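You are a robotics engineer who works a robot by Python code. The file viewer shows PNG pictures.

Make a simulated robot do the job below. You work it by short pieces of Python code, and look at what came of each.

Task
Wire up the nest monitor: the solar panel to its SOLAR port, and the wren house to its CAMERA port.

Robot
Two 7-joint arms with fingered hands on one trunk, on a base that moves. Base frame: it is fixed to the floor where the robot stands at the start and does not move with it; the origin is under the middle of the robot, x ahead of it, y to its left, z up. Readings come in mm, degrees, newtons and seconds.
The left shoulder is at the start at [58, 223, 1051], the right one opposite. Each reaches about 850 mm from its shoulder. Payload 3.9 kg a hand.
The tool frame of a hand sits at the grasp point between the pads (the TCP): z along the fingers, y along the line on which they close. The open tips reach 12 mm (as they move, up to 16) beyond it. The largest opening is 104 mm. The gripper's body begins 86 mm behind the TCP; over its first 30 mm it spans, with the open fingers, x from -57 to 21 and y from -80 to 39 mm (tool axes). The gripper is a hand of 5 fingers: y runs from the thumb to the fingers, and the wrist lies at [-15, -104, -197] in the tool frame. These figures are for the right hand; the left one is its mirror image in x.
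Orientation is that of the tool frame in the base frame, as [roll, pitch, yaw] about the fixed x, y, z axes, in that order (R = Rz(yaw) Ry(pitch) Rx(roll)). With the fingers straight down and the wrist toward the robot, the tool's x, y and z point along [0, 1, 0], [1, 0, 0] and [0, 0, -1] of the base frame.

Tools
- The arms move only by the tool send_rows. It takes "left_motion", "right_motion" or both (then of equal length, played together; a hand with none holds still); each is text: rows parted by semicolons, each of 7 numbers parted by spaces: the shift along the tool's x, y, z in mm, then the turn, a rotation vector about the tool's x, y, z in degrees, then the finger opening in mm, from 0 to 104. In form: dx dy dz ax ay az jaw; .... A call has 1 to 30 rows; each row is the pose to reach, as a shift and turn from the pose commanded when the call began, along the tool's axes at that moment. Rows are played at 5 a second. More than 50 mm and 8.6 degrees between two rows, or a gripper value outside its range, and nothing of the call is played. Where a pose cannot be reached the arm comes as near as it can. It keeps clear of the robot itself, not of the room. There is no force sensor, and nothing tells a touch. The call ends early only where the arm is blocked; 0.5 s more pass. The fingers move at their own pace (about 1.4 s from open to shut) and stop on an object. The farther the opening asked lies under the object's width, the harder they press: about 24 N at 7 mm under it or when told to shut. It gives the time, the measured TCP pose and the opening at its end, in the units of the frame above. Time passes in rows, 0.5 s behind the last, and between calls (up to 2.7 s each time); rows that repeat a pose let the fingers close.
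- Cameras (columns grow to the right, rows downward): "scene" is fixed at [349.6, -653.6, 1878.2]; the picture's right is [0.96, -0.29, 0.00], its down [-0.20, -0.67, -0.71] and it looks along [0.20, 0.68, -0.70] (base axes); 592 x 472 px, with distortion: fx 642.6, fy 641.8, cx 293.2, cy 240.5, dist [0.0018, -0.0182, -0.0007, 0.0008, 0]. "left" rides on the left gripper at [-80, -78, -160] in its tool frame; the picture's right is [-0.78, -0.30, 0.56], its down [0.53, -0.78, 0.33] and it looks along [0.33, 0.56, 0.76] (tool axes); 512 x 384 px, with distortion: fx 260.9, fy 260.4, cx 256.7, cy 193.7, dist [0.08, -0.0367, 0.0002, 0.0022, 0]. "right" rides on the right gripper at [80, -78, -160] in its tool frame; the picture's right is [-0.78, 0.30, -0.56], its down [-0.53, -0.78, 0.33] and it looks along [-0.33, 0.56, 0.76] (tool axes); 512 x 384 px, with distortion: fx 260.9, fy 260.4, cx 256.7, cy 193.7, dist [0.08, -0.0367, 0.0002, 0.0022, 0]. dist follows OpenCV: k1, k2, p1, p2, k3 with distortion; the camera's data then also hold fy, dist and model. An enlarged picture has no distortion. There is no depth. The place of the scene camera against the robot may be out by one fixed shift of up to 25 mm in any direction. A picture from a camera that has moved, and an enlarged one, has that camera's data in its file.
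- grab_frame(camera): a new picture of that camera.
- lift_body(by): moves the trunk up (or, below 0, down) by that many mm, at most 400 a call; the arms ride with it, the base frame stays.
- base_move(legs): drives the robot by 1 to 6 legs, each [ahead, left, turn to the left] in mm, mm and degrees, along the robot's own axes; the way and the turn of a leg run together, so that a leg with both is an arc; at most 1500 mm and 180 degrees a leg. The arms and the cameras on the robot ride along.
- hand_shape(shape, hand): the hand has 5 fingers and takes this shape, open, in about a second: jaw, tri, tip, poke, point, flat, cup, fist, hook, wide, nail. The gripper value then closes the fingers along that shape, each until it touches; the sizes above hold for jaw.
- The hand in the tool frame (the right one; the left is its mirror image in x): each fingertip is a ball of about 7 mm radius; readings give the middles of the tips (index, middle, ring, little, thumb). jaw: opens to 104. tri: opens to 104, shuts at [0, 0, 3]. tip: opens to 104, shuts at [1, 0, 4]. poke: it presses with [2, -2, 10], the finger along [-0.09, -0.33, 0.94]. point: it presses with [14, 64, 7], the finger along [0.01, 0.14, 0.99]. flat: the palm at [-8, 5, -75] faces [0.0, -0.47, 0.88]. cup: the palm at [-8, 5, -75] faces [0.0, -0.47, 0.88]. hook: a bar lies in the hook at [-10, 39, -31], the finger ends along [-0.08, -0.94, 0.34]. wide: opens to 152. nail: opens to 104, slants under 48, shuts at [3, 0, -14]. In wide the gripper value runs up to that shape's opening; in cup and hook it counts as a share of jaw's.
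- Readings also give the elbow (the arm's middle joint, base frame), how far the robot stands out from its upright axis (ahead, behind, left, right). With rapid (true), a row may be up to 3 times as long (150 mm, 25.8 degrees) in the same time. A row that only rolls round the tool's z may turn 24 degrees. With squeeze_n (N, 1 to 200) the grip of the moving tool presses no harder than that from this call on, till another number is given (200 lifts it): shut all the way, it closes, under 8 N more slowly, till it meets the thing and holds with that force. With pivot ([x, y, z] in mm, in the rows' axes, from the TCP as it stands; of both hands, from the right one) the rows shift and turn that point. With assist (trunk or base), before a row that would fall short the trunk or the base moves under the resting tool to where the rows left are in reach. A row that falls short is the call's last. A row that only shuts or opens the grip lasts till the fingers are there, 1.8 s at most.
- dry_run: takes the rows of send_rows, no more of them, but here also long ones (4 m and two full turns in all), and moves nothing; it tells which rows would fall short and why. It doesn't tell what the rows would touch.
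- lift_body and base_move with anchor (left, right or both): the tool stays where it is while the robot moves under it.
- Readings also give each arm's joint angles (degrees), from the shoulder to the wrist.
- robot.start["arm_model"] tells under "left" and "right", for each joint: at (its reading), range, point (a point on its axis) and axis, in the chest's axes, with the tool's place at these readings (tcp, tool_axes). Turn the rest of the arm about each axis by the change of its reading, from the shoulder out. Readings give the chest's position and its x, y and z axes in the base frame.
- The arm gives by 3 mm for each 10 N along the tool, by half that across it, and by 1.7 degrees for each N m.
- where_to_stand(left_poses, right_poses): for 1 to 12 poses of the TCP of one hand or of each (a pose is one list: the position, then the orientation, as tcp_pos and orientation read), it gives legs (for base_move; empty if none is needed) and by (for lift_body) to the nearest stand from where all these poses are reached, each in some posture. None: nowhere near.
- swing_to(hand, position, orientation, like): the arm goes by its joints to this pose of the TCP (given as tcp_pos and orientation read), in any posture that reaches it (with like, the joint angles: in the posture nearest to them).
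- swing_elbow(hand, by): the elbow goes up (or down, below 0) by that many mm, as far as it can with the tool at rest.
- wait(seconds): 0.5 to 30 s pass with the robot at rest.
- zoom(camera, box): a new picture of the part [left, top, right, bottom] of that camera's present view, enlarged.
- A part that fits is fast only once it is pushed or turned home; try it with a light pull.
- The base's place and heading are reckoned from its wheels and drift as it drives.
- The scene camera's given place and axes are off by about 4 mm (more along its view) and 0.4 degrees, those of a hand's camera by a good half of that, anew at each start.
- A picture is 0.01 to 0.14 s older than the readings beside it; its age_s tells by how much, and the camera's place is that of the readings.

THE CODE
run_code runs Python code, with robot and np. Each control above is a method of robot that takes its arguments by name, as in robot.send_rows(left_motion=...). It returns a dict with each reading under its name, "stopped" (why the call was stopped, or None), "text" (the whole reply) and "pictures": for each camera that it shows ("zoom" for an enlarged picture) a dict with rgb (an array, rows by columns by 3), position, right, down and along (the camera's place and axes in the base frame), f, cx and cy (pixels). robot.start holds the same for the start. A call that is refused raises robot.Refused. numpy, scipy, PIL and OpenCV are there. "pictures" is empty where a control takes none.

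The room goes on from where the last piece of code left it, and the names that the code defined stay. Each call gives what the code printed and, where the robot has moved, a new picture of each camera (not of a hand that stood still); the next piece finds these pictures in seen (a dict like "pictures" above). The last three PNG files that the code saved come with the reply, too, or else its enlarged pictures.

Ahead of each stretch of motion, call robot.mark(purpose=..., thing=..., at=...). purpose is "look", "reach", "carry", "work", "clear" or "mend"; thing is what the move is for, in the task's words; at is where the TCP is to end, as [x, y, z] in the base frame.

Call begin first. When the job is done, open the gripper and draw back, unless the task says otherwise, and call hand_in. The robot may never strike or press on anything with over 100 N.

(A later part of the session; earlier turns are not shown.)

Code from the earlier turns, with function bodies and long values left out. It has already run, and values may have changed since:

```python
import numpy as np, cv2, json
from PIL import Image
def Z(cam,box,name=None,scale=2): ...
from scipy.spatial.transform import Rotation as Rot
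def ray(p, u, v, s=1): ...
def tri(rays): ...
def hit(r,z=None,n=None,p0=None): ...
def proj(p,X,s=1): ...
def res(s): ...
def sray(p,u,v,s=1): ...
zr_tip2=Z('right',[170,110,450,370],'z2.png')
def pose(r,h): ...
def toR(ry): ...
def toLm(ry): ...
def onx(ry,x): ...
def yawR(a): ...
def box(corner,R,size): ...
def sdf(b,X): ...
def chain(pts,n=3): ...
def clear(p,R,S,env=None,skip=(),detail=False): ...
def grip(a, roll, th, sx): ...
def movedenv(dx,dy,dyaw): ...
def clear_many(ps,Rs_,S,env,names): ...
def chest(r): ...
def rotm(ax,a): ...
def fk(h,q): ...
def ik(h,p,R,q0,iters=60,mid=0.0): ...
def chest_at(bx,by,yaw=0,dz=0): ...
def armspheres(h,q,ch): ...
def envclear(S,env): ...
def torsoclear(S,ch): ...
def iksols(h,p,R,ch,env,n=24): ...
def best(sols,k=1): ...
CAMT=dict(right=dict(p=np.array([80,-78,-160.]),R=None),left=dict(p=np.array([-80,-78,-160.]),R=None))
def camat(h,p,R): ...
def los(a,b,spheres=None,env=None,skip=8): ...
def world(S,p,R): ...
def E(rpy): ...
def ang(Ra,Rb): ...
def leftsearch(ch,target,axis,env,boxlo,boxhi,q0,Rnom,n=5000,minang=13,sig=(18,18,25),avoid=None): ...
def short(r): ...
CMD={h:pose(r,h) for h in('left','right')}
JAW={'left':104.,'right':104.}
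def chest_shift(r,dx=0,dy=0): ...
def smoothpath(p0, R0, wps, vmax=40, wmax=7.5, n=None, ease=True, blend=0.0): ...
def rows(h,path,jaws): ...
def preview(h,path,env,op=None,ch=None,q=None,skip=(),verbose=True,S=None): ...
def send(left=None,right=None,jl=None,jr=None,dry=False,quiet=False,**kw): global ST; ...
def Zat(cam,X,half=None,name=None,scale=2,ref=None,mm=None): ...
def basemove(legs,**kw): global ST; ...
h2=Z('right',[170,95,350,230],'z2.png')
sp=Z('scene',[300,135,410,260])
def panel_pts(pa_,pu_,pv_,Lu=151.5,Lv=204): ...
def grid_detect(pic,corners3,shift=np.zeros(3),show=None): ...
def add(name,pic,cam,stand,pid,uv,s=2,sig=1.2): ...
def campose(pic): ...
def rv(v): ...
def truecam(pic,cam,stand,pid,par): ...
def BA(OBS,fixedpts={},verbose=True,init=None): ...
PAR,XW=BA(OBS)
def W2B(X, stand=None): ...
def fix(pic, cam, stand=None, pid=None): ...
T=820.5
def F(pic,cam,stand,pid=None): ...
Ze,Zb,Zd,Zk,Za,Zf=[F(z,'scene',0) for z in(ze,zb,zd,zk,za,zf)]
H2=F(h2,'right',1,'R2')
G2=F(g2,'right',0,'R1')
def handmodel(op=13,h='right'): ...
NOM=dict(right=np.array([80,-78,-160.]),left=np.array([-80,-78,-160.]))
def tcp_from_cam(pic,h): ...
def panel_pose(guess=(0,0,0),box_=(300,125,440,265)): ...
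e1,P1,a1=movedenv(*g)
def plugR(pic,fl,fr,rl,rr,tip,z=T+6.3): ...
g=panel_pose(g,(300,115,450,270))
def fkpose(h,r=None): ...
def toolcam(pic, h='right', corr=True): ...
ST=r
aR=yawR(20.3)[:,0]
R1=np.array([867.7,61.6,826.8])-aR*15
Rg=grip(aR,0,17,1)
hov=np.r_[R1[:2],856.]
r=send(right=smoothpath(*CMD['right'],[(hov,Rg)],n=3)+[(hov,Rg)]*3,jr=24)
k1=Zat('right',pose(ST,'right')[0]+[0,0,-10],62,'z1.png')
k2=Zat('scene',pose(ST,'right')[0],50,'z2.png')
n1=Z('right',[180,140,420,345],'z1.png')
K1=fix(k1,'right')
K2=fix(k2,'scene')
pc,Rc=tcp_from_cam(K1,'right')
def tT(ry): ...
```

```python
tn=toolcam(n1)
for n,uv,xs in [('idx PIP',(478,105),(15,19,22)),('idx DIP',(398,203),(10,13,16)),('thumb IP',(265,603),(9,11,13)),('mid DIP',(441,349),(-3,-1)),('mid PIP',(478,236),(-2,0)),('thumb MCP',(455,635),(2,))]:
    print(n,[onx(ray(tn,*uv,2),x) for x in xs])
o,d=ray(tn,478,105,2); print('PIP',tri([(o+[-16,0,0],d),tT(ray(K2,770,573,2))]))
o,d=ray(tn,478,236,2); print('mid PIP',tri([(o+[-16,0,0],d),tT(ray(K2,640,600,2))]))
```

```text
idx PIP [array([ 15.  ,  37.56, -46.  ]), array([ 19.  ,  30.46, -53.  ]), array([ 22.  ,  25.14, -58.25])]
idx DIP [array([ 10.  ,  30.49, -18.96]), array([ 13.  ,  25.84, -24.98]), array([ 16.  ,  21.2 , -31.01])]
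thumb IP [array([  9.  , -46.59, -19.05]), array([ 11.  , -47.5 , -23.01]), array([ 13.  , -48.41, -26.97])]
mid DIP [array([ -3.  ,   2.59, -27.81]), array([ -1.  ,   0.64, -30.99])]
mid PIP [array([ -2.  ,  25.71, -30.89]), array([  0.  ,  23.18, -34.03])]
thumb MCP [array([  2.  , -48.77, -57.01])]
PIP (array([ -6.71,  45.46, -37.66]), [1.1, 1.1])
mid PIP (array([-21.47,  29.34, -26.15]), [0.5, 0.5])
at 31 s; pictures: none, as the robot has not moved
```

```python
np.set_printoptions(precision=1,suppress=True,linewidth=170)
def nailmodel(op=13,h='right'):
    d=(op-13)/2
    S=chain([(9,28,-78,12),(3,41+d*.8,-36,10),(2,25+d,-17,8),(2,13+d,-13,7)])
    S+=chain([(2,-28,-88,17),(2,-38-d*.4,-66,16),(2,-41-d*.7,-50,11),(2,-40-d,-21,9.5),(2,-14-d,-15,7.5)])
    S+=chain([(-9,30,-78,11),(-12,29,-29,9.5),(-9,1,-31,8.5),(-9,-3,-48,7)])
    S+=chain([(-28,28,-78,11),(-29,23,-32,9.5),(-26,-3,-38,8.5),(-25,-7,-56,7)])
    S+=chain([(-46,18,-74,12),(-45,15,-33,9),(-40,-6,-42,8),(-36,-8,-62,7)])
    S+=chain([(9,22,-88,15),(4,-40,-118,20)],4)+chain([(-44,14,-78,14),(-40,-36,-108,18)],4)+chain([(-16,22,-88,16),(-16,-35,-118,24)],3)
    S+=[(-15,-58,-136,37),(-15,-72,-154,40),(-15,-104,-197,58)]
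    S+=chain([(20,-72,-156,10),(68,-84,-166,10)])+[(83,-86,-168,22)]
    S=np.array(S,float)
    if h=='left': S[:,0]*=-1
    return S
GN=np.array([2,-0.5,-14.])
S=nailmodel(13)
for th in(0,4,8,12,16):
    out=[]
    for ro in range(30,86,5):
        R=grip(a1,ro,th,1)
        c0=clear(P1-a1*31-R@GN,R,S,e1,skip=('sbase','panel')); c1=clear(P1-a1*15-R@GN,R,S,{k:e1[k] for k in('sbase','panel')})
        out.append((min(c0[0],c1[0]*2),ro,c0,c1))
    out.sort(key=lambda t:-t[0]); print(th)
    for o in out[:3]: print('    ',o[1:])
# front SOLAR port with this grip
PSOL=W2B(XW['SOL']); aM=yawR(-1.5)[:,0]
for th in(0,8,16):
    print(th,[(ro,clear(PSOL-aM*15-grip(aM,ro,th,1)@GN,grip(aM,ro,th,1),S,e1)) for ro in(0,15,26,40)])
```

```text
0
     (75, (2.1, 'table', [3.0, 41.0, -36.0]), (-1.3, 'sbase', [7.0, 32.0, -64.0]))
     (85, (-2.9, 'table', [3.0, 41.0, -36.0]), (-1.3, 'sbase', [7.0, 32.0, -64.0]))
     (80, (-0.6, 'table', [3.0, 41.0, -36.0]), (-1.5, 'sbase', [2.0, -31.0, -81.0]))
4
     (55, (15.1, 'table', [3.0, 41.0, -36.0]), (2.2, 'sbase', [7.0, 32.0, -64.0]))
     (60, (11.5, 'table', [3.0, 41.0, -36.0]), (2.2, 'sbase', [7.0, 32.0, -64.0]))
     (70, (5.0, 'table', [3.0, 41.0, -36.0]), (2.2, 'sbase', [7.0, 32.0, -64.0]))
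8
     (50, (16.4, 'monitor', [-15.0, -104.0, -197.0]), (5.7, 'sbase', [7.0, 32.0, -64.0]))
     (55, (15.1, 'table', [3.0, 41.0, -36.0]), (5.7, 'sbase', [7.0, 32.0, -64.0]))
     (60, (11.5, 'table', [3.0, 41.0, -36.0]), (5.7, 'sbase', [7.0, 32.0, -64.0]))
12
     (60, (11.4, 'table', [3.0, 41.0, -36.0]), (7.0, 'sbase', [2.0, -40.0, -21.0]))
     (55, (9.0, 'monitor', [-15.0, -104.0, -197.0]), (7.0, 'sbase', [2.0, -40.0, -21.0]))
     (65, (8.1, 'table', [3.0, 41.0, -36.0]), (7.0, 'sbase', [2.0, -40.0, -21.0]))
16
     (65, (6.0, 'monitor', [-15.0, -104.0, -197.0]), (7.4, 'sbase', [2.0, -40.0, -21.0]))
     (70, (4.8, 'table', [3.0, 41.0, -36.0]), (7.4, 'sbase', [2.0, -40.0, -21.0]))
     (75, (1.9, 'table', [3.0, 41.0, -36.0]), (7.4, 'sbase', [2.0, -40.0, -21.0]))
0 [(0, (-21.7, 'monitor', [83.0, -86.0, -168.0])), (15, (-8.0, 'monitor', [20.0, -72.0, -156.0])), (26, (-7.3, 'monitor', [-15.0, -72.0, -154.0])), (40, (-9.0, 'monitor', [20.0, -72.0, -156.0]))]
8 [(0, (-11.9, 'monitor', [83.0, -86.0, -168.0])), (15, (-0.3, 'monitor', [36.0, -76.0, -159.0])), (26, (3.2, 'monitor', [36.0, -76.0, -159.0])), (40, (-1.0, 'monitor', [36.0, -76.0, -159.0]))]
16 [(0, (-5.3, 'monitor', [83.0, -86.0, -168.0])), (15, (8.0, 'monitor', [2.0, -40.0, -21.0])), (26, (8.0, 'monitor', [2.0, -40.0, -21.0])), (40, (8.0, 'monitor', [2.0, -40.0, -21.0]))]
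at 31 s; pictures: none, as the robot has not moved
```

```python
N1=fix(n1,'right')
def plugB(pic,pts,z): 
    P=[hit(ray(pic,*u,2),z) for u in pts]; print(np.array(P)); return P
print('B1 top corners',tri([ray(H2,653,375,2),ray(Za,335,305,2),ray(G2,349,465,2)]),tri([ray(H2,651,406,2),ray(Za,280,315,2),ray(G2,346,509,2)]),tri([ray(H2,587,377,2),ray(Za,284,200,2),ray(G2,247,494,2)]))
print('B2 top corners',tri([ray(H2,660,255,2),ray(Za,544,257,2),ray(G2,361,260,2)]),tri([ray(H2,659,287,2),ray(Za,492,267,2),ray(G2,358,305,2)]),tri([ray(H2,594,258,2),ray(Za,489,153,2),ray(G2,259,295,2)]))
print('now B2',hit(ray(N1,56,555,2),838),hit(ray(N1,96,594,2),838),'B1',hit(ray(N1,208,709,2),838),hit(ray(N1,252,744,2),838))
EB=dict(B1=box([819.5,104,T-1],np.eye(3),[12,27,19]),B1m=box([821.5,92,T-1],np.eye(3),[8,12,17]),B2=box([859,104,T-1],np.eye(3),[12,27,19]),B2m=box([861,92,T-1],np.eye(3),[8,12,17]),R2=box([853,7,T-1],yawR(16),[27,12,11]))
G=np.array([852.8,55.1,T-1+7.5])
for yw in(19,14,11,8,5):
    R=grip(yawR(yw)[:,0],-1.5,9,1); print(yw,clear(G-R@GN,R,nailmodel(22),EB,detail=True))
```

```text
B1 top corners (array([830.4, 107.9, 832.7]), [0.3, 0.4, 0.3]) (array([819.6, 106.6, 835.2]), [0.5, 0.9, 0.8]) (array([830.5, 131.8, 834.5]), [0.5, 0.5, 0.1])
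B2 top corners (array([870.1, 106.9, 833.6]), [0.4, 0.4, 0.2]) (array([858.7, 104.9, 836.9]), [0.5, 0.3, 0.4]) (array([871.1, 132. , 833.7]), [0.4, 0.3, 0.1])
now B2 [873.2 109.1 838. ] [863.1 109.1 838. ] B1 [834.8 109.8 838. ] [825.  108.9 838. ]
19 {'B1': (-0.2, [2.0, -44.0, -31.0]), 'B1m': (-1.6, [2.0, -44.0, -21.0]), 'B2': (13.4, [2.0, -44.0, -21.0]), 'B2m': (12.0, [2.0, -36.0, -19.0]), 'R2': (-3.6, [2.0, 30.0, -17.0])}
14 {'B1': (1.1, [2.0, -44.0, -31.0]), 'B1m': (1.6, [2.0, -44.0, -31.0]), 'B2': (9.5, [2.0, -44.0, -21.0]), 'B2m': (8.9, [2.0, -36.0, -19.0]), 'R2': (-3.6, [2.0, 30.0, -17.0])}
11 {'B1': (2.5, [2.0, -44.0, -31.0]), 'B1m': (3.6, [2.0, -44.0, -31.0]), 'B2': (7.2, [2.0, -44.0, -21.0]), 'B2m': (7.1, [2.0, -36.0, -19.0]), 'R2': (-3.5, [2.0, 30.0, -17.0])}
8 {'B1': (4.2, [2.0, -44.0, -31.0]), 'B1m': (5.7, [2.0, -44.0, -31.0]), 'B2': (4.9, [2.0, -44.0, -21.0]), 'B2m': (5.2, [2.0, -36.0, -19.0]), 'R2': (-3.3, [2.0, 30.0, -17.0])}
5 {'B1': (6.1, [2.0, -44.0, -31.0]), 'B1m': (7.8, [2.0, -44.0, -31.0]), 'B2': (2.7, [2.0, -44.0, -21.0]), 'B2m': (3.3, [2.0, -36.0, -19.0]), 'R2': (-3.0, [2.0, 30.0, -17.0])}
at 31 s; pictures: none, as the robot has not moved
```

```python
Rg=grip(yawR(11)[:,0],-1.5,9,1)
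Gc=np.array([851.6,55.0,828.0]); PG=Gc-Rg@GN; print(PG)
path=smoothpath(*CMD['right'],[(PG+[0,0,22],Rg),(PG,Rg)],vmax=12,wmax=5)
preview('right',path[-1:],e1,S=nailmodel(21))
r=send(right=path,jr=21)
print(r['right_fingertips'])
k1=Zat('right',Gc,62,'z1.png'); k2=Zat('scene',Gc,50,'z2.png')
print('camfix',tcp_from_cam(fix(k1,'right'),'right')[0])
```

```text
[852.   54.2 813.9]
0 [852.   54.2 813.9] True [  77.   -9.  -95.   37. -132.   94.  -48.] m 14 hand (-10.8, 'panel', [-15.0, -104.0, -197.0]) arm (-11.0, 'panel') torso 100.3 elb [ 574.  -50. 1079.]
right t 32.2 pos [854.1  52.9 814.6] err [ 2.1 -1.3  0.7] ang err [-0.   0.2  0.2] open 21.3 q [77.2, -7.9, -95.2, 38.8, -132.3, 94.8, -47.3] elbow [574.6, -55.4, 1081.5]
["right joints allow a turn about the tool's z of: [10.0, -120.0]"]
[[2.5, 17.0, -14.3], [-9.1, -4.4, -47.4], [-24.7, -7.4, -55.0], [-35.4, -6.8, -60.9], [2.3, -18.8, -15.4]]
camfix [852.6  55.3 817.3]
at 32 s; pictures: scene, right, z1.png, z2.png
```

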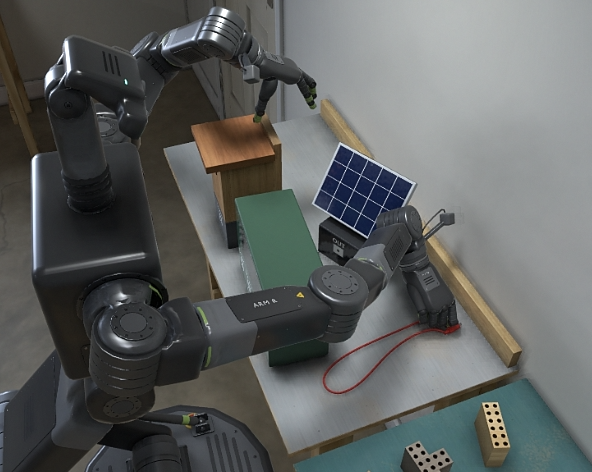

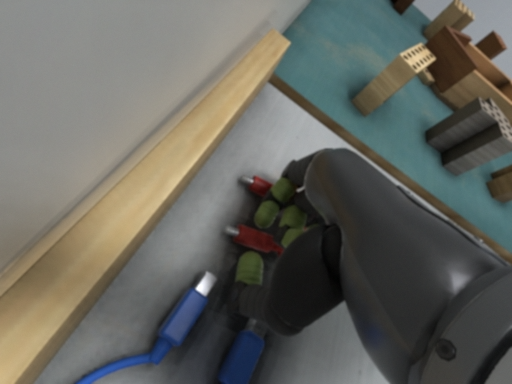

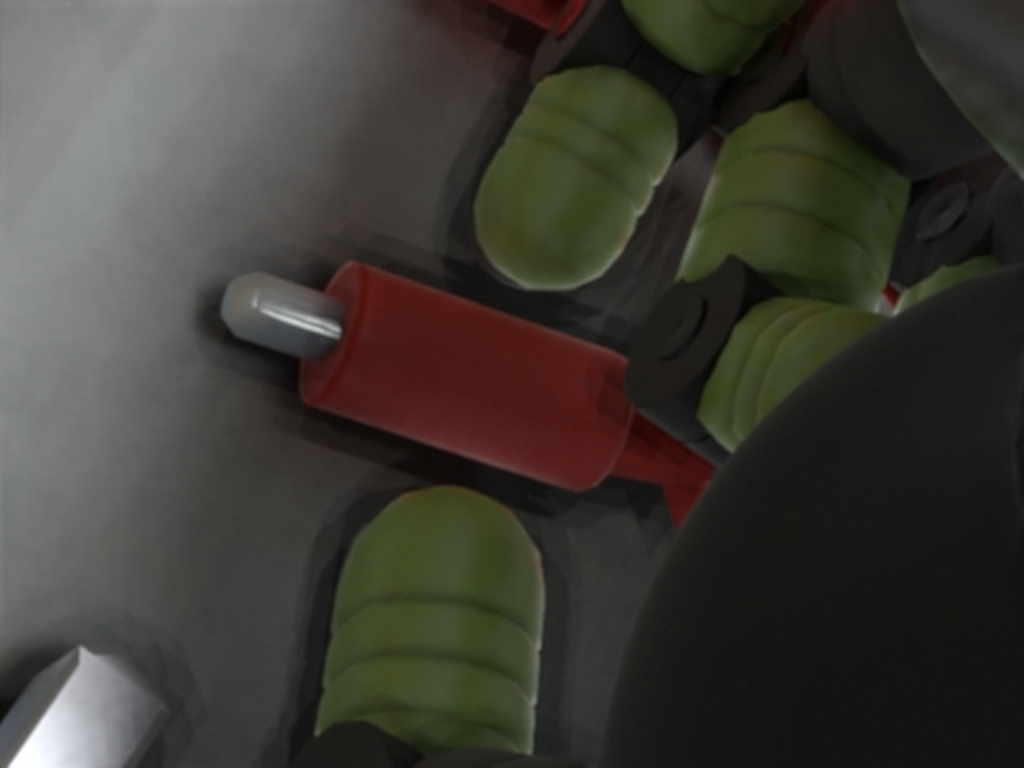

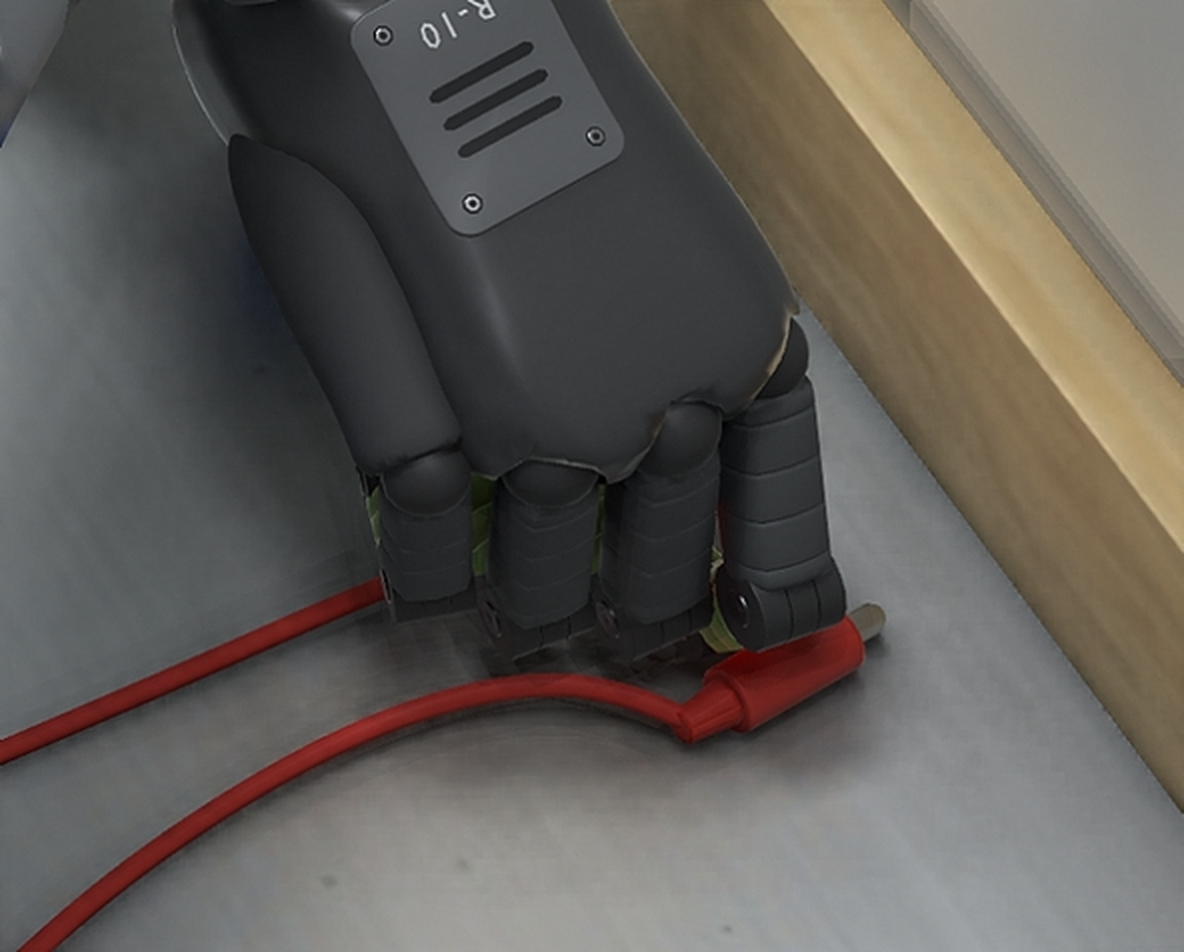

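```python
g=panel_pose(g,(300,115,450,270))
w1=Z('scene',[360,180,460,260],'z1.png')
def drum(h,q,ch,tcp=None):
    p,R,pts,axs=fk(h,q); c=ch[0]+ch[1]@pts[5]; a=ch[1]@axs[5]
    if tcp is not None: c=c+tcp-(ch[0]+ch[1]@p)
    u=np.cross(a,[0,0,1.]);u/=np.linalg.norm(u);v=np.cross(a,u)
    return np.array([c+a*s+37*(np.cos(t)*u+np.sin(t)*v) for s in(-45,-20,0,20,45) for t in np.linspace(0,6.28,24)]),c,a
Dp,c,a=drum('right',ST['right_joint angles'],chest(ST),pose(ST,'right')[0]); print(c,a,{k:sdf(e1[k],Dp).min().round(1) for k in('panel','monitor','sbase')})
W1=fix(w1,'scene'); im=np.array(Image.fromarray(w1['rgb']).resize((1184,952)))
for u in proj(W1,Dp,2): cv2.circle(im,(int(u[0]),int(u[1])),2,(255,255,0),-1)
Image.fromarray(im).save('z1.png')
print(envclear(armspheres('right',ST['right_joint angles'],chest(ST))[0][:-1],e1))
```

```text
panel dx,dy,yaw [22.56, -1.74, 23.91] n 10 rms px 0.05
[ 787.9  151.4 1004.2] [-0.7  0.4 -0.6] {'panel': np.float64(1.1), 'monitor': np.float64(121.2), 'sbase': np.float64(62.7)}
(1.3, 'monitor')
at 32 s; pictures: z1.png
```

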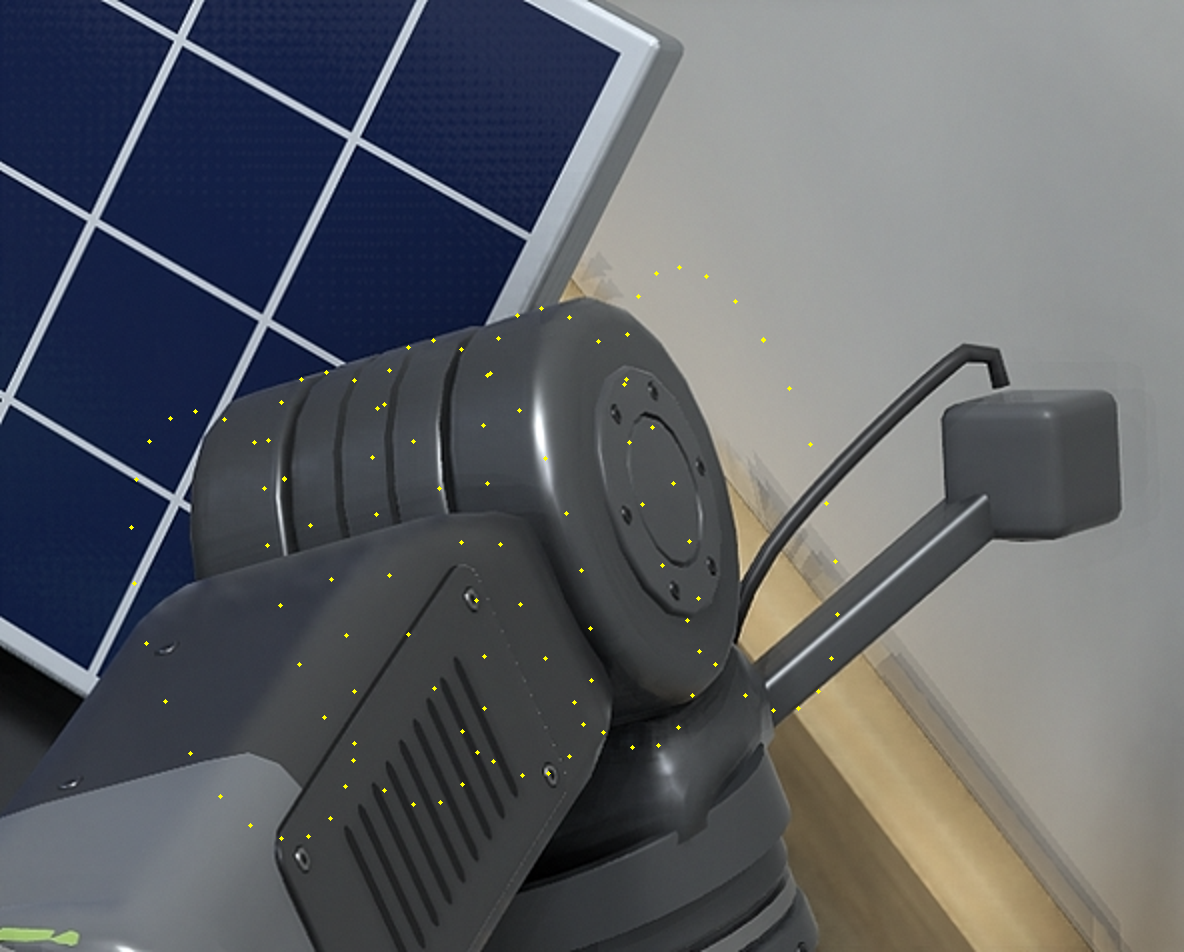

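```python
PG2=PG+[0,0,-2.5]
r=send(right=[(PG2,Rg)],jr=21); print(r['right_fingertips'])
k0=Zat('right',Gc,62,'z1.png'); print('camfix',tcp_from_cam(fix(k0,'right'),'right')[0],'fk',fkpose('right')[0])
```

```text
right t 32.7 pos [853.1  54.7 813.3] err [1.1 0.5 1.9] ang err [-0.   0.2  0.1] open 21.3 q [77.0, -8.0, -95.3, 38.5, -132.4, 94.6, -47.2] elbow [572.3, -55.2, 1080.5]
["right joints allow a turn about the tool's z of: [10.0, -120.0]"]
[[2.5, 17.0, -14.3], [-9.1, -4.4, -47.4], [-24.7, -7.4, -55.0], [-35.4, -6.8, -60.9], [2.3, -18.8, -15.4]]
camfix [853.2  54.8 814. ] fk [851.1  53.5 814.9]
at 33 s; pictures: scene, z1.png
```

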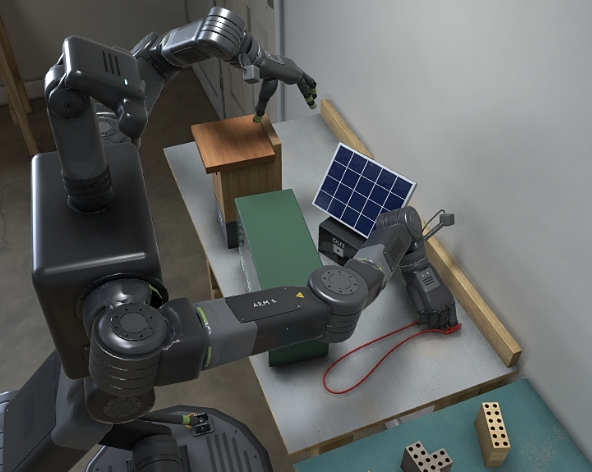

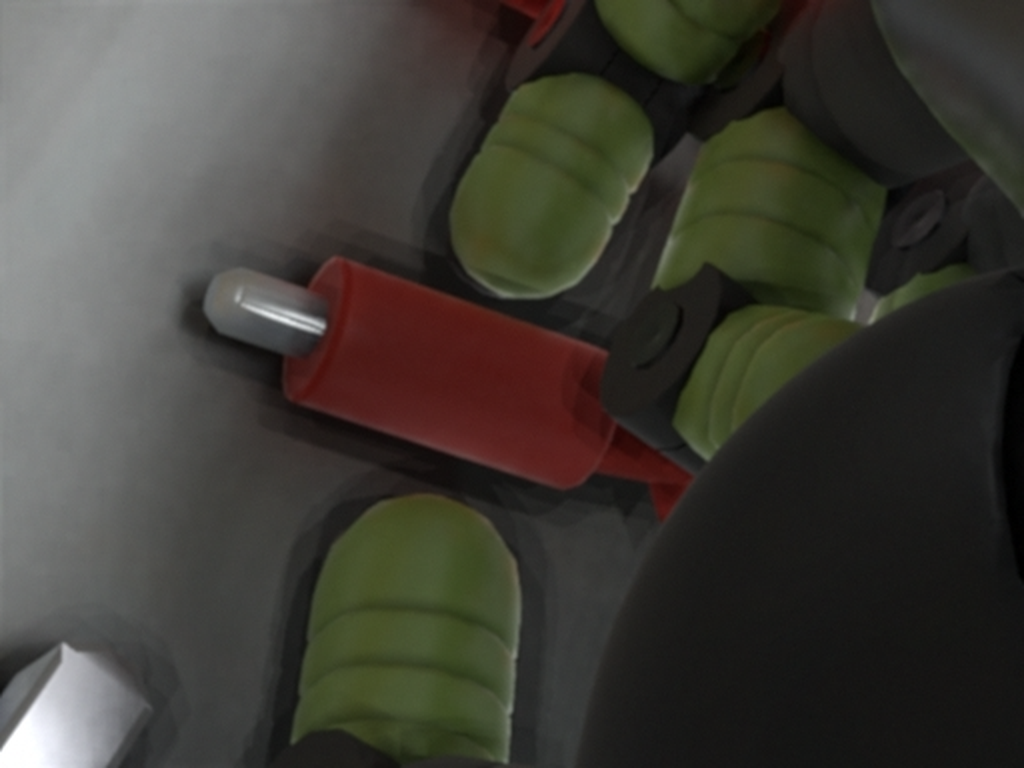

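```python
def track(pa_,pb_,uv,s=2,hw=22,sr=30):
    A=pa_['rgb'].astype(np.float32);B=pb_['rgb'].astype(np.float32)
    u,v=int(round(uv[0]/s)),int(round(uv[1]/s))
    tpl=A[max(v-hw,0):v+hw+1,max(u-hw,0):u+hw+1]; ou,ov=u-max(u-hw,0),v-max(v-hw,0)
    m=cv2.matchTemplate(B,tpl,cv2.TM_CCOEFF_NORMED)
    u0=u+pb_['cx']-pa_['cx'];v0=v+pb_['cy']-pa_['cy']
    yy,xx=np.mgrid[:m.shape[0],:m.shape[1]]; m2=np.where((np.abs(xx+ou-u0)<=sr)&(np.abs(yy+ov-v0)<=sr),m,-1)
    j,i=np.unravel_index(m2.argmax(),m.shape)
    sub=lambda a,b,c:0.5*(a-c)/(a-2*b+c)
    di=sub(*m[j,i-1:i+2]) if 0<i<m.shape[1]-1 else 0; dj=sub(*m[j-1:j+2,i]) if 0<j<m.shape[0]-1 else 0
    return (u,v),(i+di+ou,j+dj+ov),m[j,i]
def travel(pa_,pb_,uv,dist,h='right',dirw=(0,0,-1)):
    a,b,sc=track(pa_,pb_,uv); da=ray(toolcam(pa_,h),*a)[1]; db=ray(toolcam(pb_,h),*b)[1]
    t=CMD[h][1].T@np.array(dirw,float); dl=(db-da)*dist; tp=t-(t@da)*da
    return 'travel %.2f resid %.2f score %.2f'%(-(dl@tp)/(tp@tp),np.linalg.norm(dl-(dl@tp)/(tp@tp)*tp),sc)
print(travel(k1,k0,(270,310),182))
PG3=PG+[0,0,-5]
r=send(right=[(PG3,Rg)],jr=21); print(r['right_fingertips'])
k3=Zat('right',Gc,62,'z1.png'); print('camfix',tcp_from_cam(fix(k3,'right'),'right')[0],'fk',fkpose('right')[0])
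print(travel(k0,k3,(250,305),180))
```

```text
travel 2.44 resid 0.27 score 0.99
right t 33.3 pos [852.6  55.1 812.8] err [0.6 0.9 3.9] ang err [-0.1 -0.   0.2] open 20.8 q [76.9, -8.0, -95.3, 38.6, -132.4, 94.5, -47.1] elbow [572.3, -55.2, 1080.5]
["right joints allow a turn about the tool's z of: [10.0, -120.0]"]
[[2.5, 17.0, -14.3], [-9.1, -4.4, -47.4], [-24.7, -7.4, -55.0], [-35.4, -6.8, -60.9], [1.6, -18.1, -15.7]]
camfix [851.8  56.3 813.6] fk [849.7  54.4 814.9]
travel 1.11 resid 0.72 score 0.99
at 33 s; pictures: scene, z1.png
```

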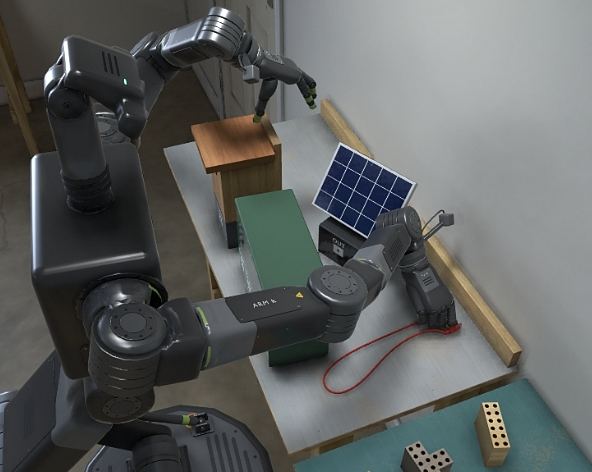

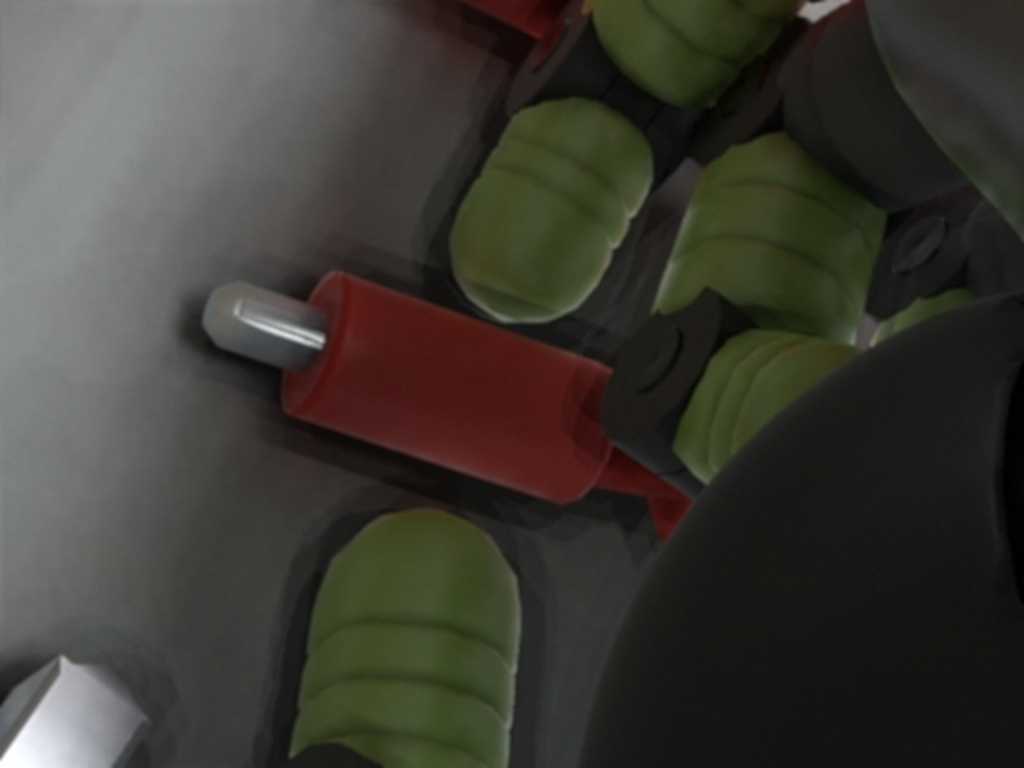

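```python
PG4=PG+[0,0,-4.3]
r=send(right=[(PG4,Rg)]*4,jr=0,squeeze_n=6); print(r['right_fingertips'])
k4=Zat('right',Gc,62,'z1.png')
```

```text
right t 35.2 pos [852.9  54.2 813. ] err [0.9 0.  3.4] ang err [-0.1 -0.   0.1] open 7.4 q [76.9, -8.0, -95.4, 38.4, -132.4, 94.5, -47.2] elbow [572.3, -55.2, 1080.5]
["right joints allow a turn about the tool's z of: [10.0, -120.0]"]
[[4.0, 10.3, -14.2], [-9.1, -2.7, -55.0], [-24.9, -7.0, -63.0], [-35.6, -8.0, -67.9], [3.8, -12.7, -15.9]]
at 35 s; pictures: scene, right, z1.png
```

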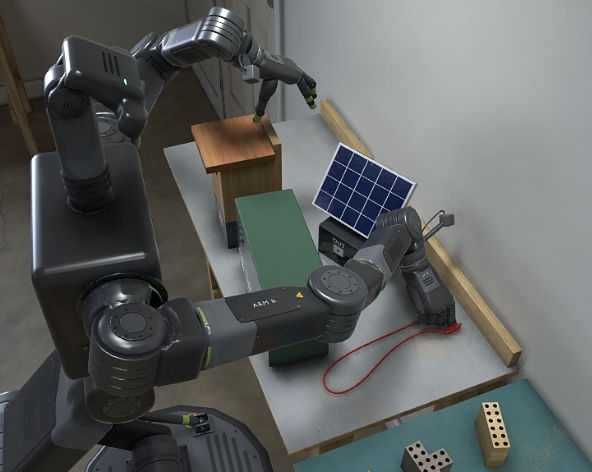

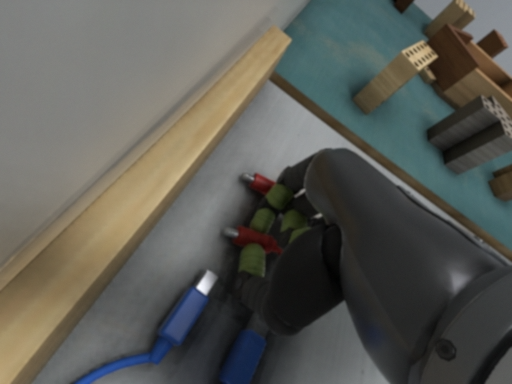

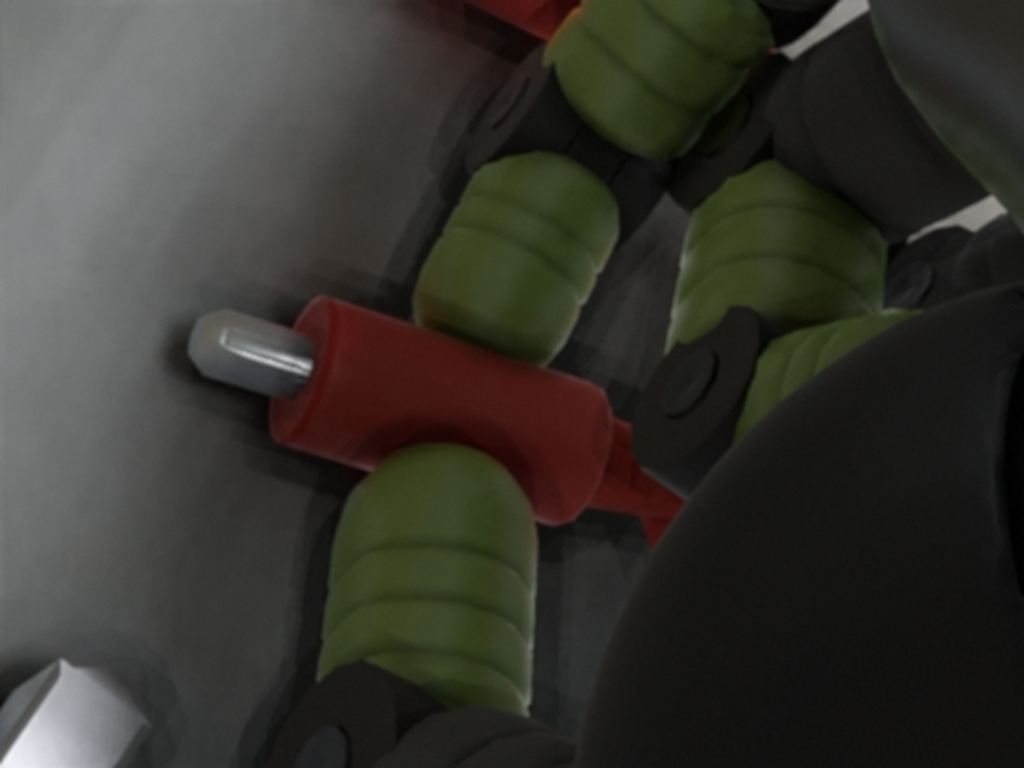

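```python
robot.mark(purpose='carry',thing='plug of the red cable',at=(P1-a1*35).round().tolist())
r=send(right=[(PG4+[0,0,d],Rg) for d in(6,14,22,30,38,46)],jr=0); print(r['right_fingertips'])
k5=Zat('right',pose(ST,'right')[0]+[0,0,14],62,'z1.png'); k6=Zat('scene',pose(ST,'right')[0],50,'z2.png')
```

```text
right t 37.0 pos [852.1  53.8 855.7] err [ 0.1 -0.4  0.1] ang err [-0.1  0.1  0.1] open 7.4 q [81.1, -5.3, -94.0, 45.0, -130.4, 99.5, -46.9] elbow [580.9, -70.4, 1103.7]
["right joints allow a turn about the tool's z of: [20.0, -120.0]"]
[[3.2, 9.6, -12.8], [-9.1, -2.9, -53.5], [-25.9, -6.2, -63.2], [-35.2, -6.6, -66.8], [3.5, -13.2, -15.1]]
at 37 s; pictures: scene, right, z1.png, z2.png
```

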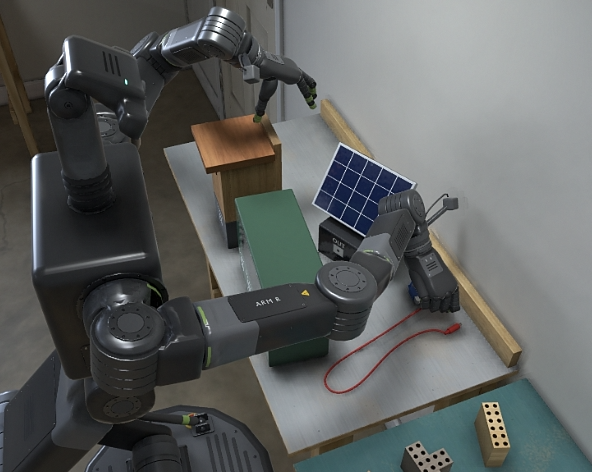

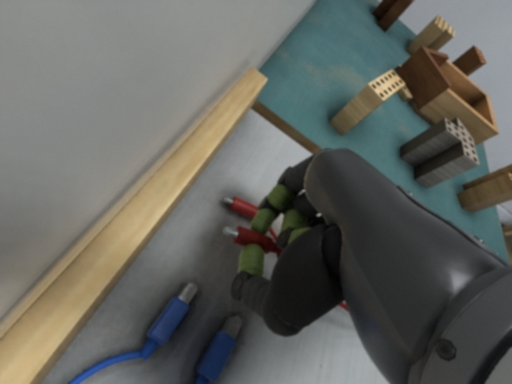

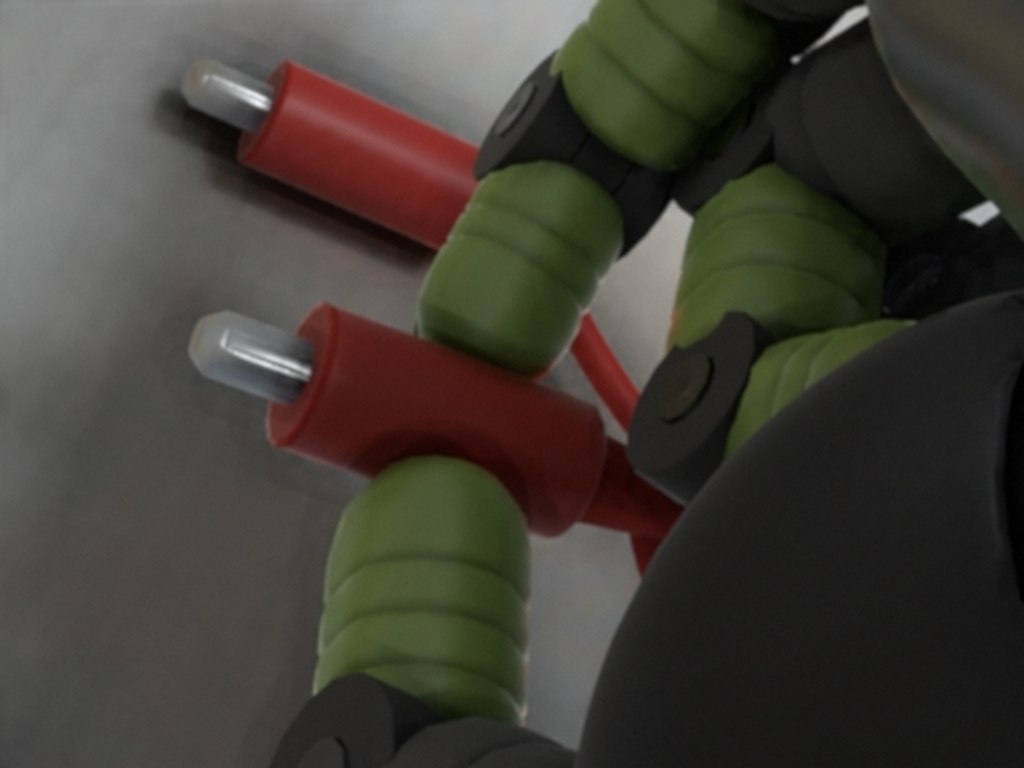

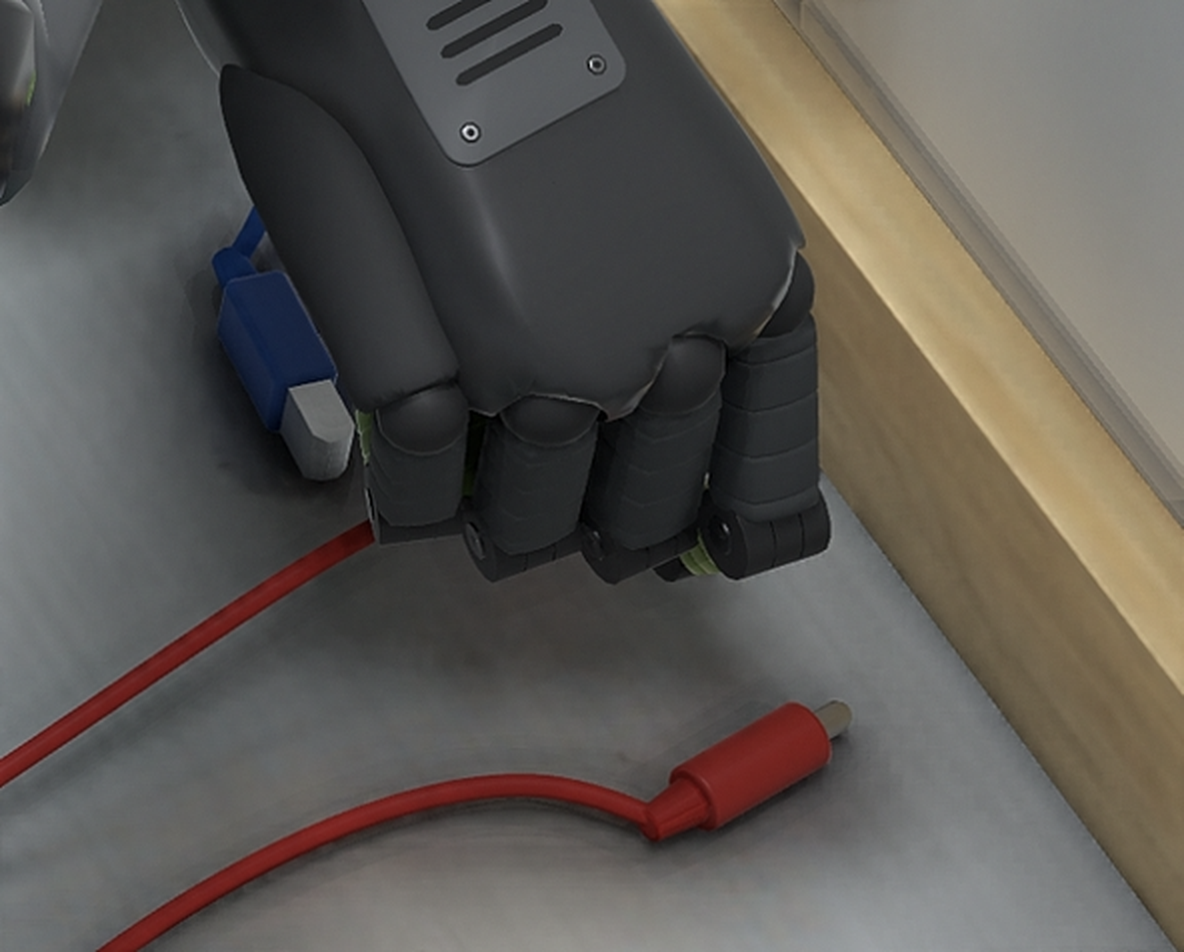

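```python
def plug_in_tool(pic,front,rear,tip,th,anchor,h='right'):
    tc=toolcam(pic,h); o,df=ray(tc,*front,2); _,dr=ray(tc,*rear,2); _,dt=ray(tc,*tip,2)
    n=np.cross(df,dr); n/=np.linalg.norm(n)
    up=np.array([-np.sin(np.radians(th)),0,np.cos(np.radians(th))])
    a=np.cross(n,up); a/=np.linalg.norm(a); a*=np.sign(a@(df-dr))
    pts=[hit((o,d),n=up,p0=anchor) for d in(df,dr,dt)]
    print('axis',a.round(3).tolist(),'front',pts[0],'rear',pts[1],'tip',pts[2],'len',np.linalg.norm(pts[0]-pts[1]).round(1)); return a,pts
aT,pts=plug_in_tool(k5,(300,375),(573,468),(194,340),7,np.array([3.3,-1.8,-13.5]))
TIP=pts[0]+aT*10
def align(aT,a,roll):
    # tool rotation that lays the plug axis aT along a, fingers coming from 'roll'
    zt=np.array([0,0,1.]); dT=zt-(zt@aT)*aT; dT/=np.linalg.norm(dT)
    a=np.array(a,float); d=np.array([0,0,-1.]); d-=(d@a)*a; d/=np.linalg.norm(d); d=Rot.from_rotvec(a*np.radians(roll)).apply(d)
    return np.stack([a,d,np.cross(a,d)],1)@np.stack([aT,dT,np.cross(aT,dT)],1).T
_nm=nailmodel
def nailmodel(op=13,h='right'):
    S=_nm(op,h); S[S[:,3]==58,3]=49; return S
_as=armspheres
def armspheres(h,q,ch):
    S,P=_as(h,q,ch); S[:,3]=[60,60,58,56,54,50,48,46,49]; return S,P
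e1,P1,a1=movedenv(*g); v1=np.cross([0,0,1],a1); print(P1,a1)
S=nailmodel(9)
for ro in(45,50,55,60,65):
    R=align(aT,a1,ro); print(ro,clear(P1-a1*10-R@TIP,R,S,e1),clear(P1+a1*10-R@TIP,R,S,e1),clear(P1+a1*10-R@TIP,R,S,e1,skip=('sbase',)))
RI=align(aT,a1,55); pI=P1-a1*12-RI@TIP
pn,Rn=CMD['right']
def slerp(Ra,Rb,t): return Ra@Rot.from_rotvec(Rot.from_matrix(Ra.T@Rb).as_rotvec()*t).as_matrix()
path=smoothpath(pn,Rn,[(np.array([790,70,880.]),slerp(Rn,RI,0.55)),(pI-v1*95-a1*6+[0,0,8],RI),(pI,RI)],vmax=22,wmax=6,blend=1.0)
q=preview('right',path,e1,S=S)
```

```text
axis [0.98, -0.161, 0.12] front [ 18.6  -7.3 -11.6] rear [ -6.4  -3.2 -14.7] tip [ 27.7  -8.9 -10.5] len 25.6
[699.6 249.8 867. ] [0.9 0.5 0. ]
45 (13.0, 'monitor', [-45.0, 15.0, -33.0]) (3.0, 'sbase', [2.0, -38.0, -21.0]) (7.6, 'panel', [83.0, -86.0, -168.0])
50 (13.0, 'monitor', [-45.0, 15.0, -33.0]) (3.0, 'sbase', [2.0, -38.0, -21.0]) (3.8, 'panel', [83.0, -86.0, -168.0])
55 (13.0, 'monitor', [-45.0, 15.0, -33.0]) (-0.7, 'panel', [83.0, -86.0, -168.0]) (-0.7, 'panel', [83.0, -86.0, -168.0])
60 (9.5, 'table', [3.0, 39.0, -36.0]) (-3.8, 'panel', [83.0, -86.0, -168.0]) (-3.8, 'panel', [83.0, -86.0, -168.0])
65 (6.1, 'table', [3.0, 39.0, -36.0]) (0.7, 'panel', [83.0, -86.0, -168.0]) (0.7, 'panel', [83.0, -86.0, -168.0])
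0 [846.5  55.6 857.8] True [  81.   -3.  -92.   48. -129.  100.  -47.] m 15 hand (21.8, 'wall', [83.0, -86.0, -168.0]) arm (29.7, 'panel') torso 118.3 elb [ 585.  -78. 1102.]
1 [835.4  58.4 862.1] True [  81.    1.  -89.   54. -126.  100.  -47.] m 15 hand (27.1, 'wall', [83.0, -86.0, -168.0]) arm (47.6, 'monitor') torso 127.2 elb [ 587. -101. 1103.]
2 [824.4  61.2 866.5] True [  81.    4.  -86.   59. -123.   99.  -47.] m 16 hand (32.0, 'wall', [83.0, -86.0, -168.0]) arm (58.6, 'monitor') torso 135.1 elb [ 588. -122. 1102.]
3 [813.3  64.1 870.8] True [  80.    7.  -83.   63. -120.   99.  -48.] m 16 hand (36.4, 'wall', [83.0, -86.0, -168.0]) arm (69.6, 'monitor') torso 142.1 elb [ 586. -140. 1100.]
4 [802.3  66.9 875.2] True [  79.   10.  -81.   66. -116.   98.  -49.] m 17 hand (40.6, 'wall', [83.0, -86.0, -168.0]) arm (79.7, 'monitor') torso 148.4 elb [ 584. -157. 1096.]
5 [790.1  72.8 877.6] True [  78.   13.  -78.   69. -113.   97.  -50.] m 18 hand (45.7, 'wall', [83.0, -86.0, -168.0]) arm (82.6, 'monitor') torso 152.9 elb [ 581. -170. 1091.]
6 [776.3  83.2 877.2] True [  77.   14.  -76.   71. -111.   96.  -50.] m 19 hand (50.2, 'table', [2.0, 23.0, -17.0]) arm (81.0, 'monitor') torso 155.1 elb [ 577. -178. 1083.]
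7 [761.2  97.2 874.6] True [  75.   15.  -74.   74. -108.   95.  -50.] m 20 hand (45.3, 'table', [2.0, 23.0, -17.0]) arm (75.2, 'monitor') torso 155.5 elb [ 574. -182. 1074.]
8 [745.9 111.6 871.7] True [  73.   15.  -73.   75. -106.   94.  -50.] m 21 hand (40.2, 'table', [2.0, 23.0, -17.0]) arm (68.6, 'monitor') torso 155.1 elb [ 570. -185. 1064.]
9 [730.7 126.  868.9] True [  71.   15.  -71.   77. -104.   92.  -50.] m 23 hand (34.0, 'table', [3.0, 39.0, -36.0]) arm (61.5, 'monitor') torso 154.1 elb [ 566. -187. 1053.]
10 [715.7 140.5 866. ] True [  68.   16.  -70.   79. -102.   90.  -50.] m 25 hand (27.2, 'table', [3.0, 39.0, -36.0]) arm (53.8, 'monitor') torso 152.3 elb [ 561. -188. 1042.]
11 [702.6 156.6 863.6] True [  67.   15.  -69.   80. -102.   89.  -49.] m 26 hand (22.1, 'table', [3.0, 39.0, -36.0]) arm (43.5, 'monitor') torso 148.8 elb [ 558. -184. 1034.]
12 [691.8 174.3 861.5] True [  66.   13.  -70.   80. -102.   88.  -47.] m 27 hand (19.1, 'table', [3.0, 39.0, -36.0]) arm (30.2, 'monitor') torso 143.8 elb [ 558. -175. 1029.]
13 [682.4 193.2 859.8] True [  66.   11.  -70.   80. -103.   88.  -45.] m 27 hand (17.3, 'table', [3.0, 39.0, -36.0]) arm (15.8, 'monitor') torso 137.8 elb [ 559. -163. 1026.]
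14 [673.1 212.1 858. ] True [  66.    9.  -71.   80. -104.   87.  -43.] m 28 hand (15.5, 'table', [3.0, 39.0, -36.0]) arm (3.0, 'monitor') torso 131.5 elb [ 560. -150. 1024.]
15 [663.7 231.  856.2] True [  65.    6.  -72.   80. -105.   87.  -41.] m 28 hand (13.7, 'table', [3.0, 39.0, -36.0]) arm (-6.3, 'monitor') torso 125.0 elb [ 560. -136. 1022.]
16 [660.4 237.6 855.6] True [  65.    6.  -72.   79. -105.   87.  -40.] m 28 hand (11.3, 'monitor', [-45.0, 15.0, -33.0]) arm (-8.5, 'monitor') torso 122.7 elb [ 560. -131. 1022.]
at 37 s; pictures: none, as the robot has not moved
```

```python
def simswing(h,q,by,ch=None):
    ch=ch or chest(ST); q=np.array(q,float); p0,R0,pts,axs=fk(h,q); z0=(ch[1]@pts[3])[2]
    for it in range(200):
        p,R,pts,axs=fk(h,q); J=np.vstack([np.cross(axs,p-pts).T/300,axs.T]); n=np.linalg.svd(J)[2][-1]
        dz=(ch[1]@(np.cross(axs[:3],pts[3]-pts[:3]).T@n[:3]))[2]; rem=z0+by-(ch[1]@pts[3])[2]
        if abs(rem)<1 or abs(dz)<5: break
        q2,ok=ik(h,p0,R0,q+n*np.sign(dz*rem)*min(2,abs(np.degrees(rem/dz))))
        if not ok: break
        q=q2
    return q
def mkpath(ro,gap=12):
    RI=align(aT,a1,ro); pI=P1-a1*gap-RI@TIP
    return smoothpath(pn,Rn,[(np.array([790,70,880.]),slerp(Rn,RI,0.55)),(pI-v1*95-a1*4+[0,0,8],RI),(pI,RI)],vmax=24,wmax=6,blend=1.0),pI,RI
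for ro in(35,42):
    path,pI,RI=mkpath(ro); print(ro,clear(P1+a1*10-RI@TIP,RI,S,e1,detail=True))
    for by in(40,70):
        qs=simswing('right',ST['right_joint angles'],by); print(' by',by,qs.round())
        q=preview('right',path,e1,S=S,q=qs,verbose=False); preview('right',path[-1:],e1,S=S,q=q)
```

```text
35 {'monitor': (25.9, [-40.0, -36.0, -108.0]), 'sbase': (3.0, [2.0, -38.0, -21.0]), 'panel': (13.0, [83.0, -86.0, -168.0]), 'wren': (113.8, [2.0, -38.0, -21.0]), 'roof': (118.0, [-15.0, -104.0, -197.0]), 'table': (25.2, [2.0, 23.0, -17.0]), 'rail': (179.2, [9.0, 22.0, -88.0]), 'wall': (132.2, [83.0, -86.0, -168.0]), 'teal': (323.6, [-16.0, 22.0, -88.0]), 'bricks': (334.4, [-16.0, 22.0, -88.0])}
 by 40 [  89.   -7. -115.   45. -108.   91.  -42.]
0 [662.6 233.8 853.2] True [ 87.  -1. -99.  79. -95.  81. -27.] m 22 hand (7.2, 'monitor', [-40.0, -36.0, -108.0]) arm (22.4, 'monitor') torso 125.2 elb [ 591.  -90. 1129.]
 by 70 [  96.  -12. -133.   45.  -90.   83.  -41.]
0 [662.6 233.8 853.2] True [  99.   -5. -115.   79.  -79.   67.  -28.] m 18 hand (7.2, 'monitor', [-40.0, -36.0, -108.0]) arm (22.4, 'monitor') torso 116.2 elb [ 589.  -70. 1194.]
42 {'monitor': (30.0, [-45.0, 15.0, -33.0]), 'sbase': (3.0, [2.0, -38.0, -21.0]), 'panel': (9.5, [83.0, -86.0, -168.0]), 'wren': (117.0, [2.0, -38.0, -21.0]), 'roof': (143.1, [-15.0, -104.0, -197.0]), 'table': (22.4, [2.0, 23.0, -17.0]), 'rail': (175.5, [9.0, 22.0, -88.0]), 'wall': (123.3, [83.0, -86.0, -168.0]), 'teal': (317.3, [-16.0, 22.0, -88.0]), 'bricks': (329.6, [-16.0, 22.0, -88.0])}
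 by 40 [  89.   -7. -115.   45. -108.   91.  -42.]
0 [661.8 235.2 853.9] True [ 85.   2. -97.  80. -93.  77. -31.] m 25 hand (11.3, 'monitor', [-45.0, 15.0, -33.0]) arm (28.1, 'monitor') torso 132.0 elb [ 590. -110. 1119.]
 by 70 [  96.  -12. -133.   45.  -90.   83.  -41.]
0 [661.8 235.2 853.9] True [  97.   -1. -114.   80.  -76.   63.  -32.] m 22 hand (11.3, 'monitor', [-45.0, 15.0, -33.0]) arm (28.9, 'monitor') torso 125.2 elb [ 593.  -92. 1184.]
at 37 s; pictures: none, as the robot has not moved
```

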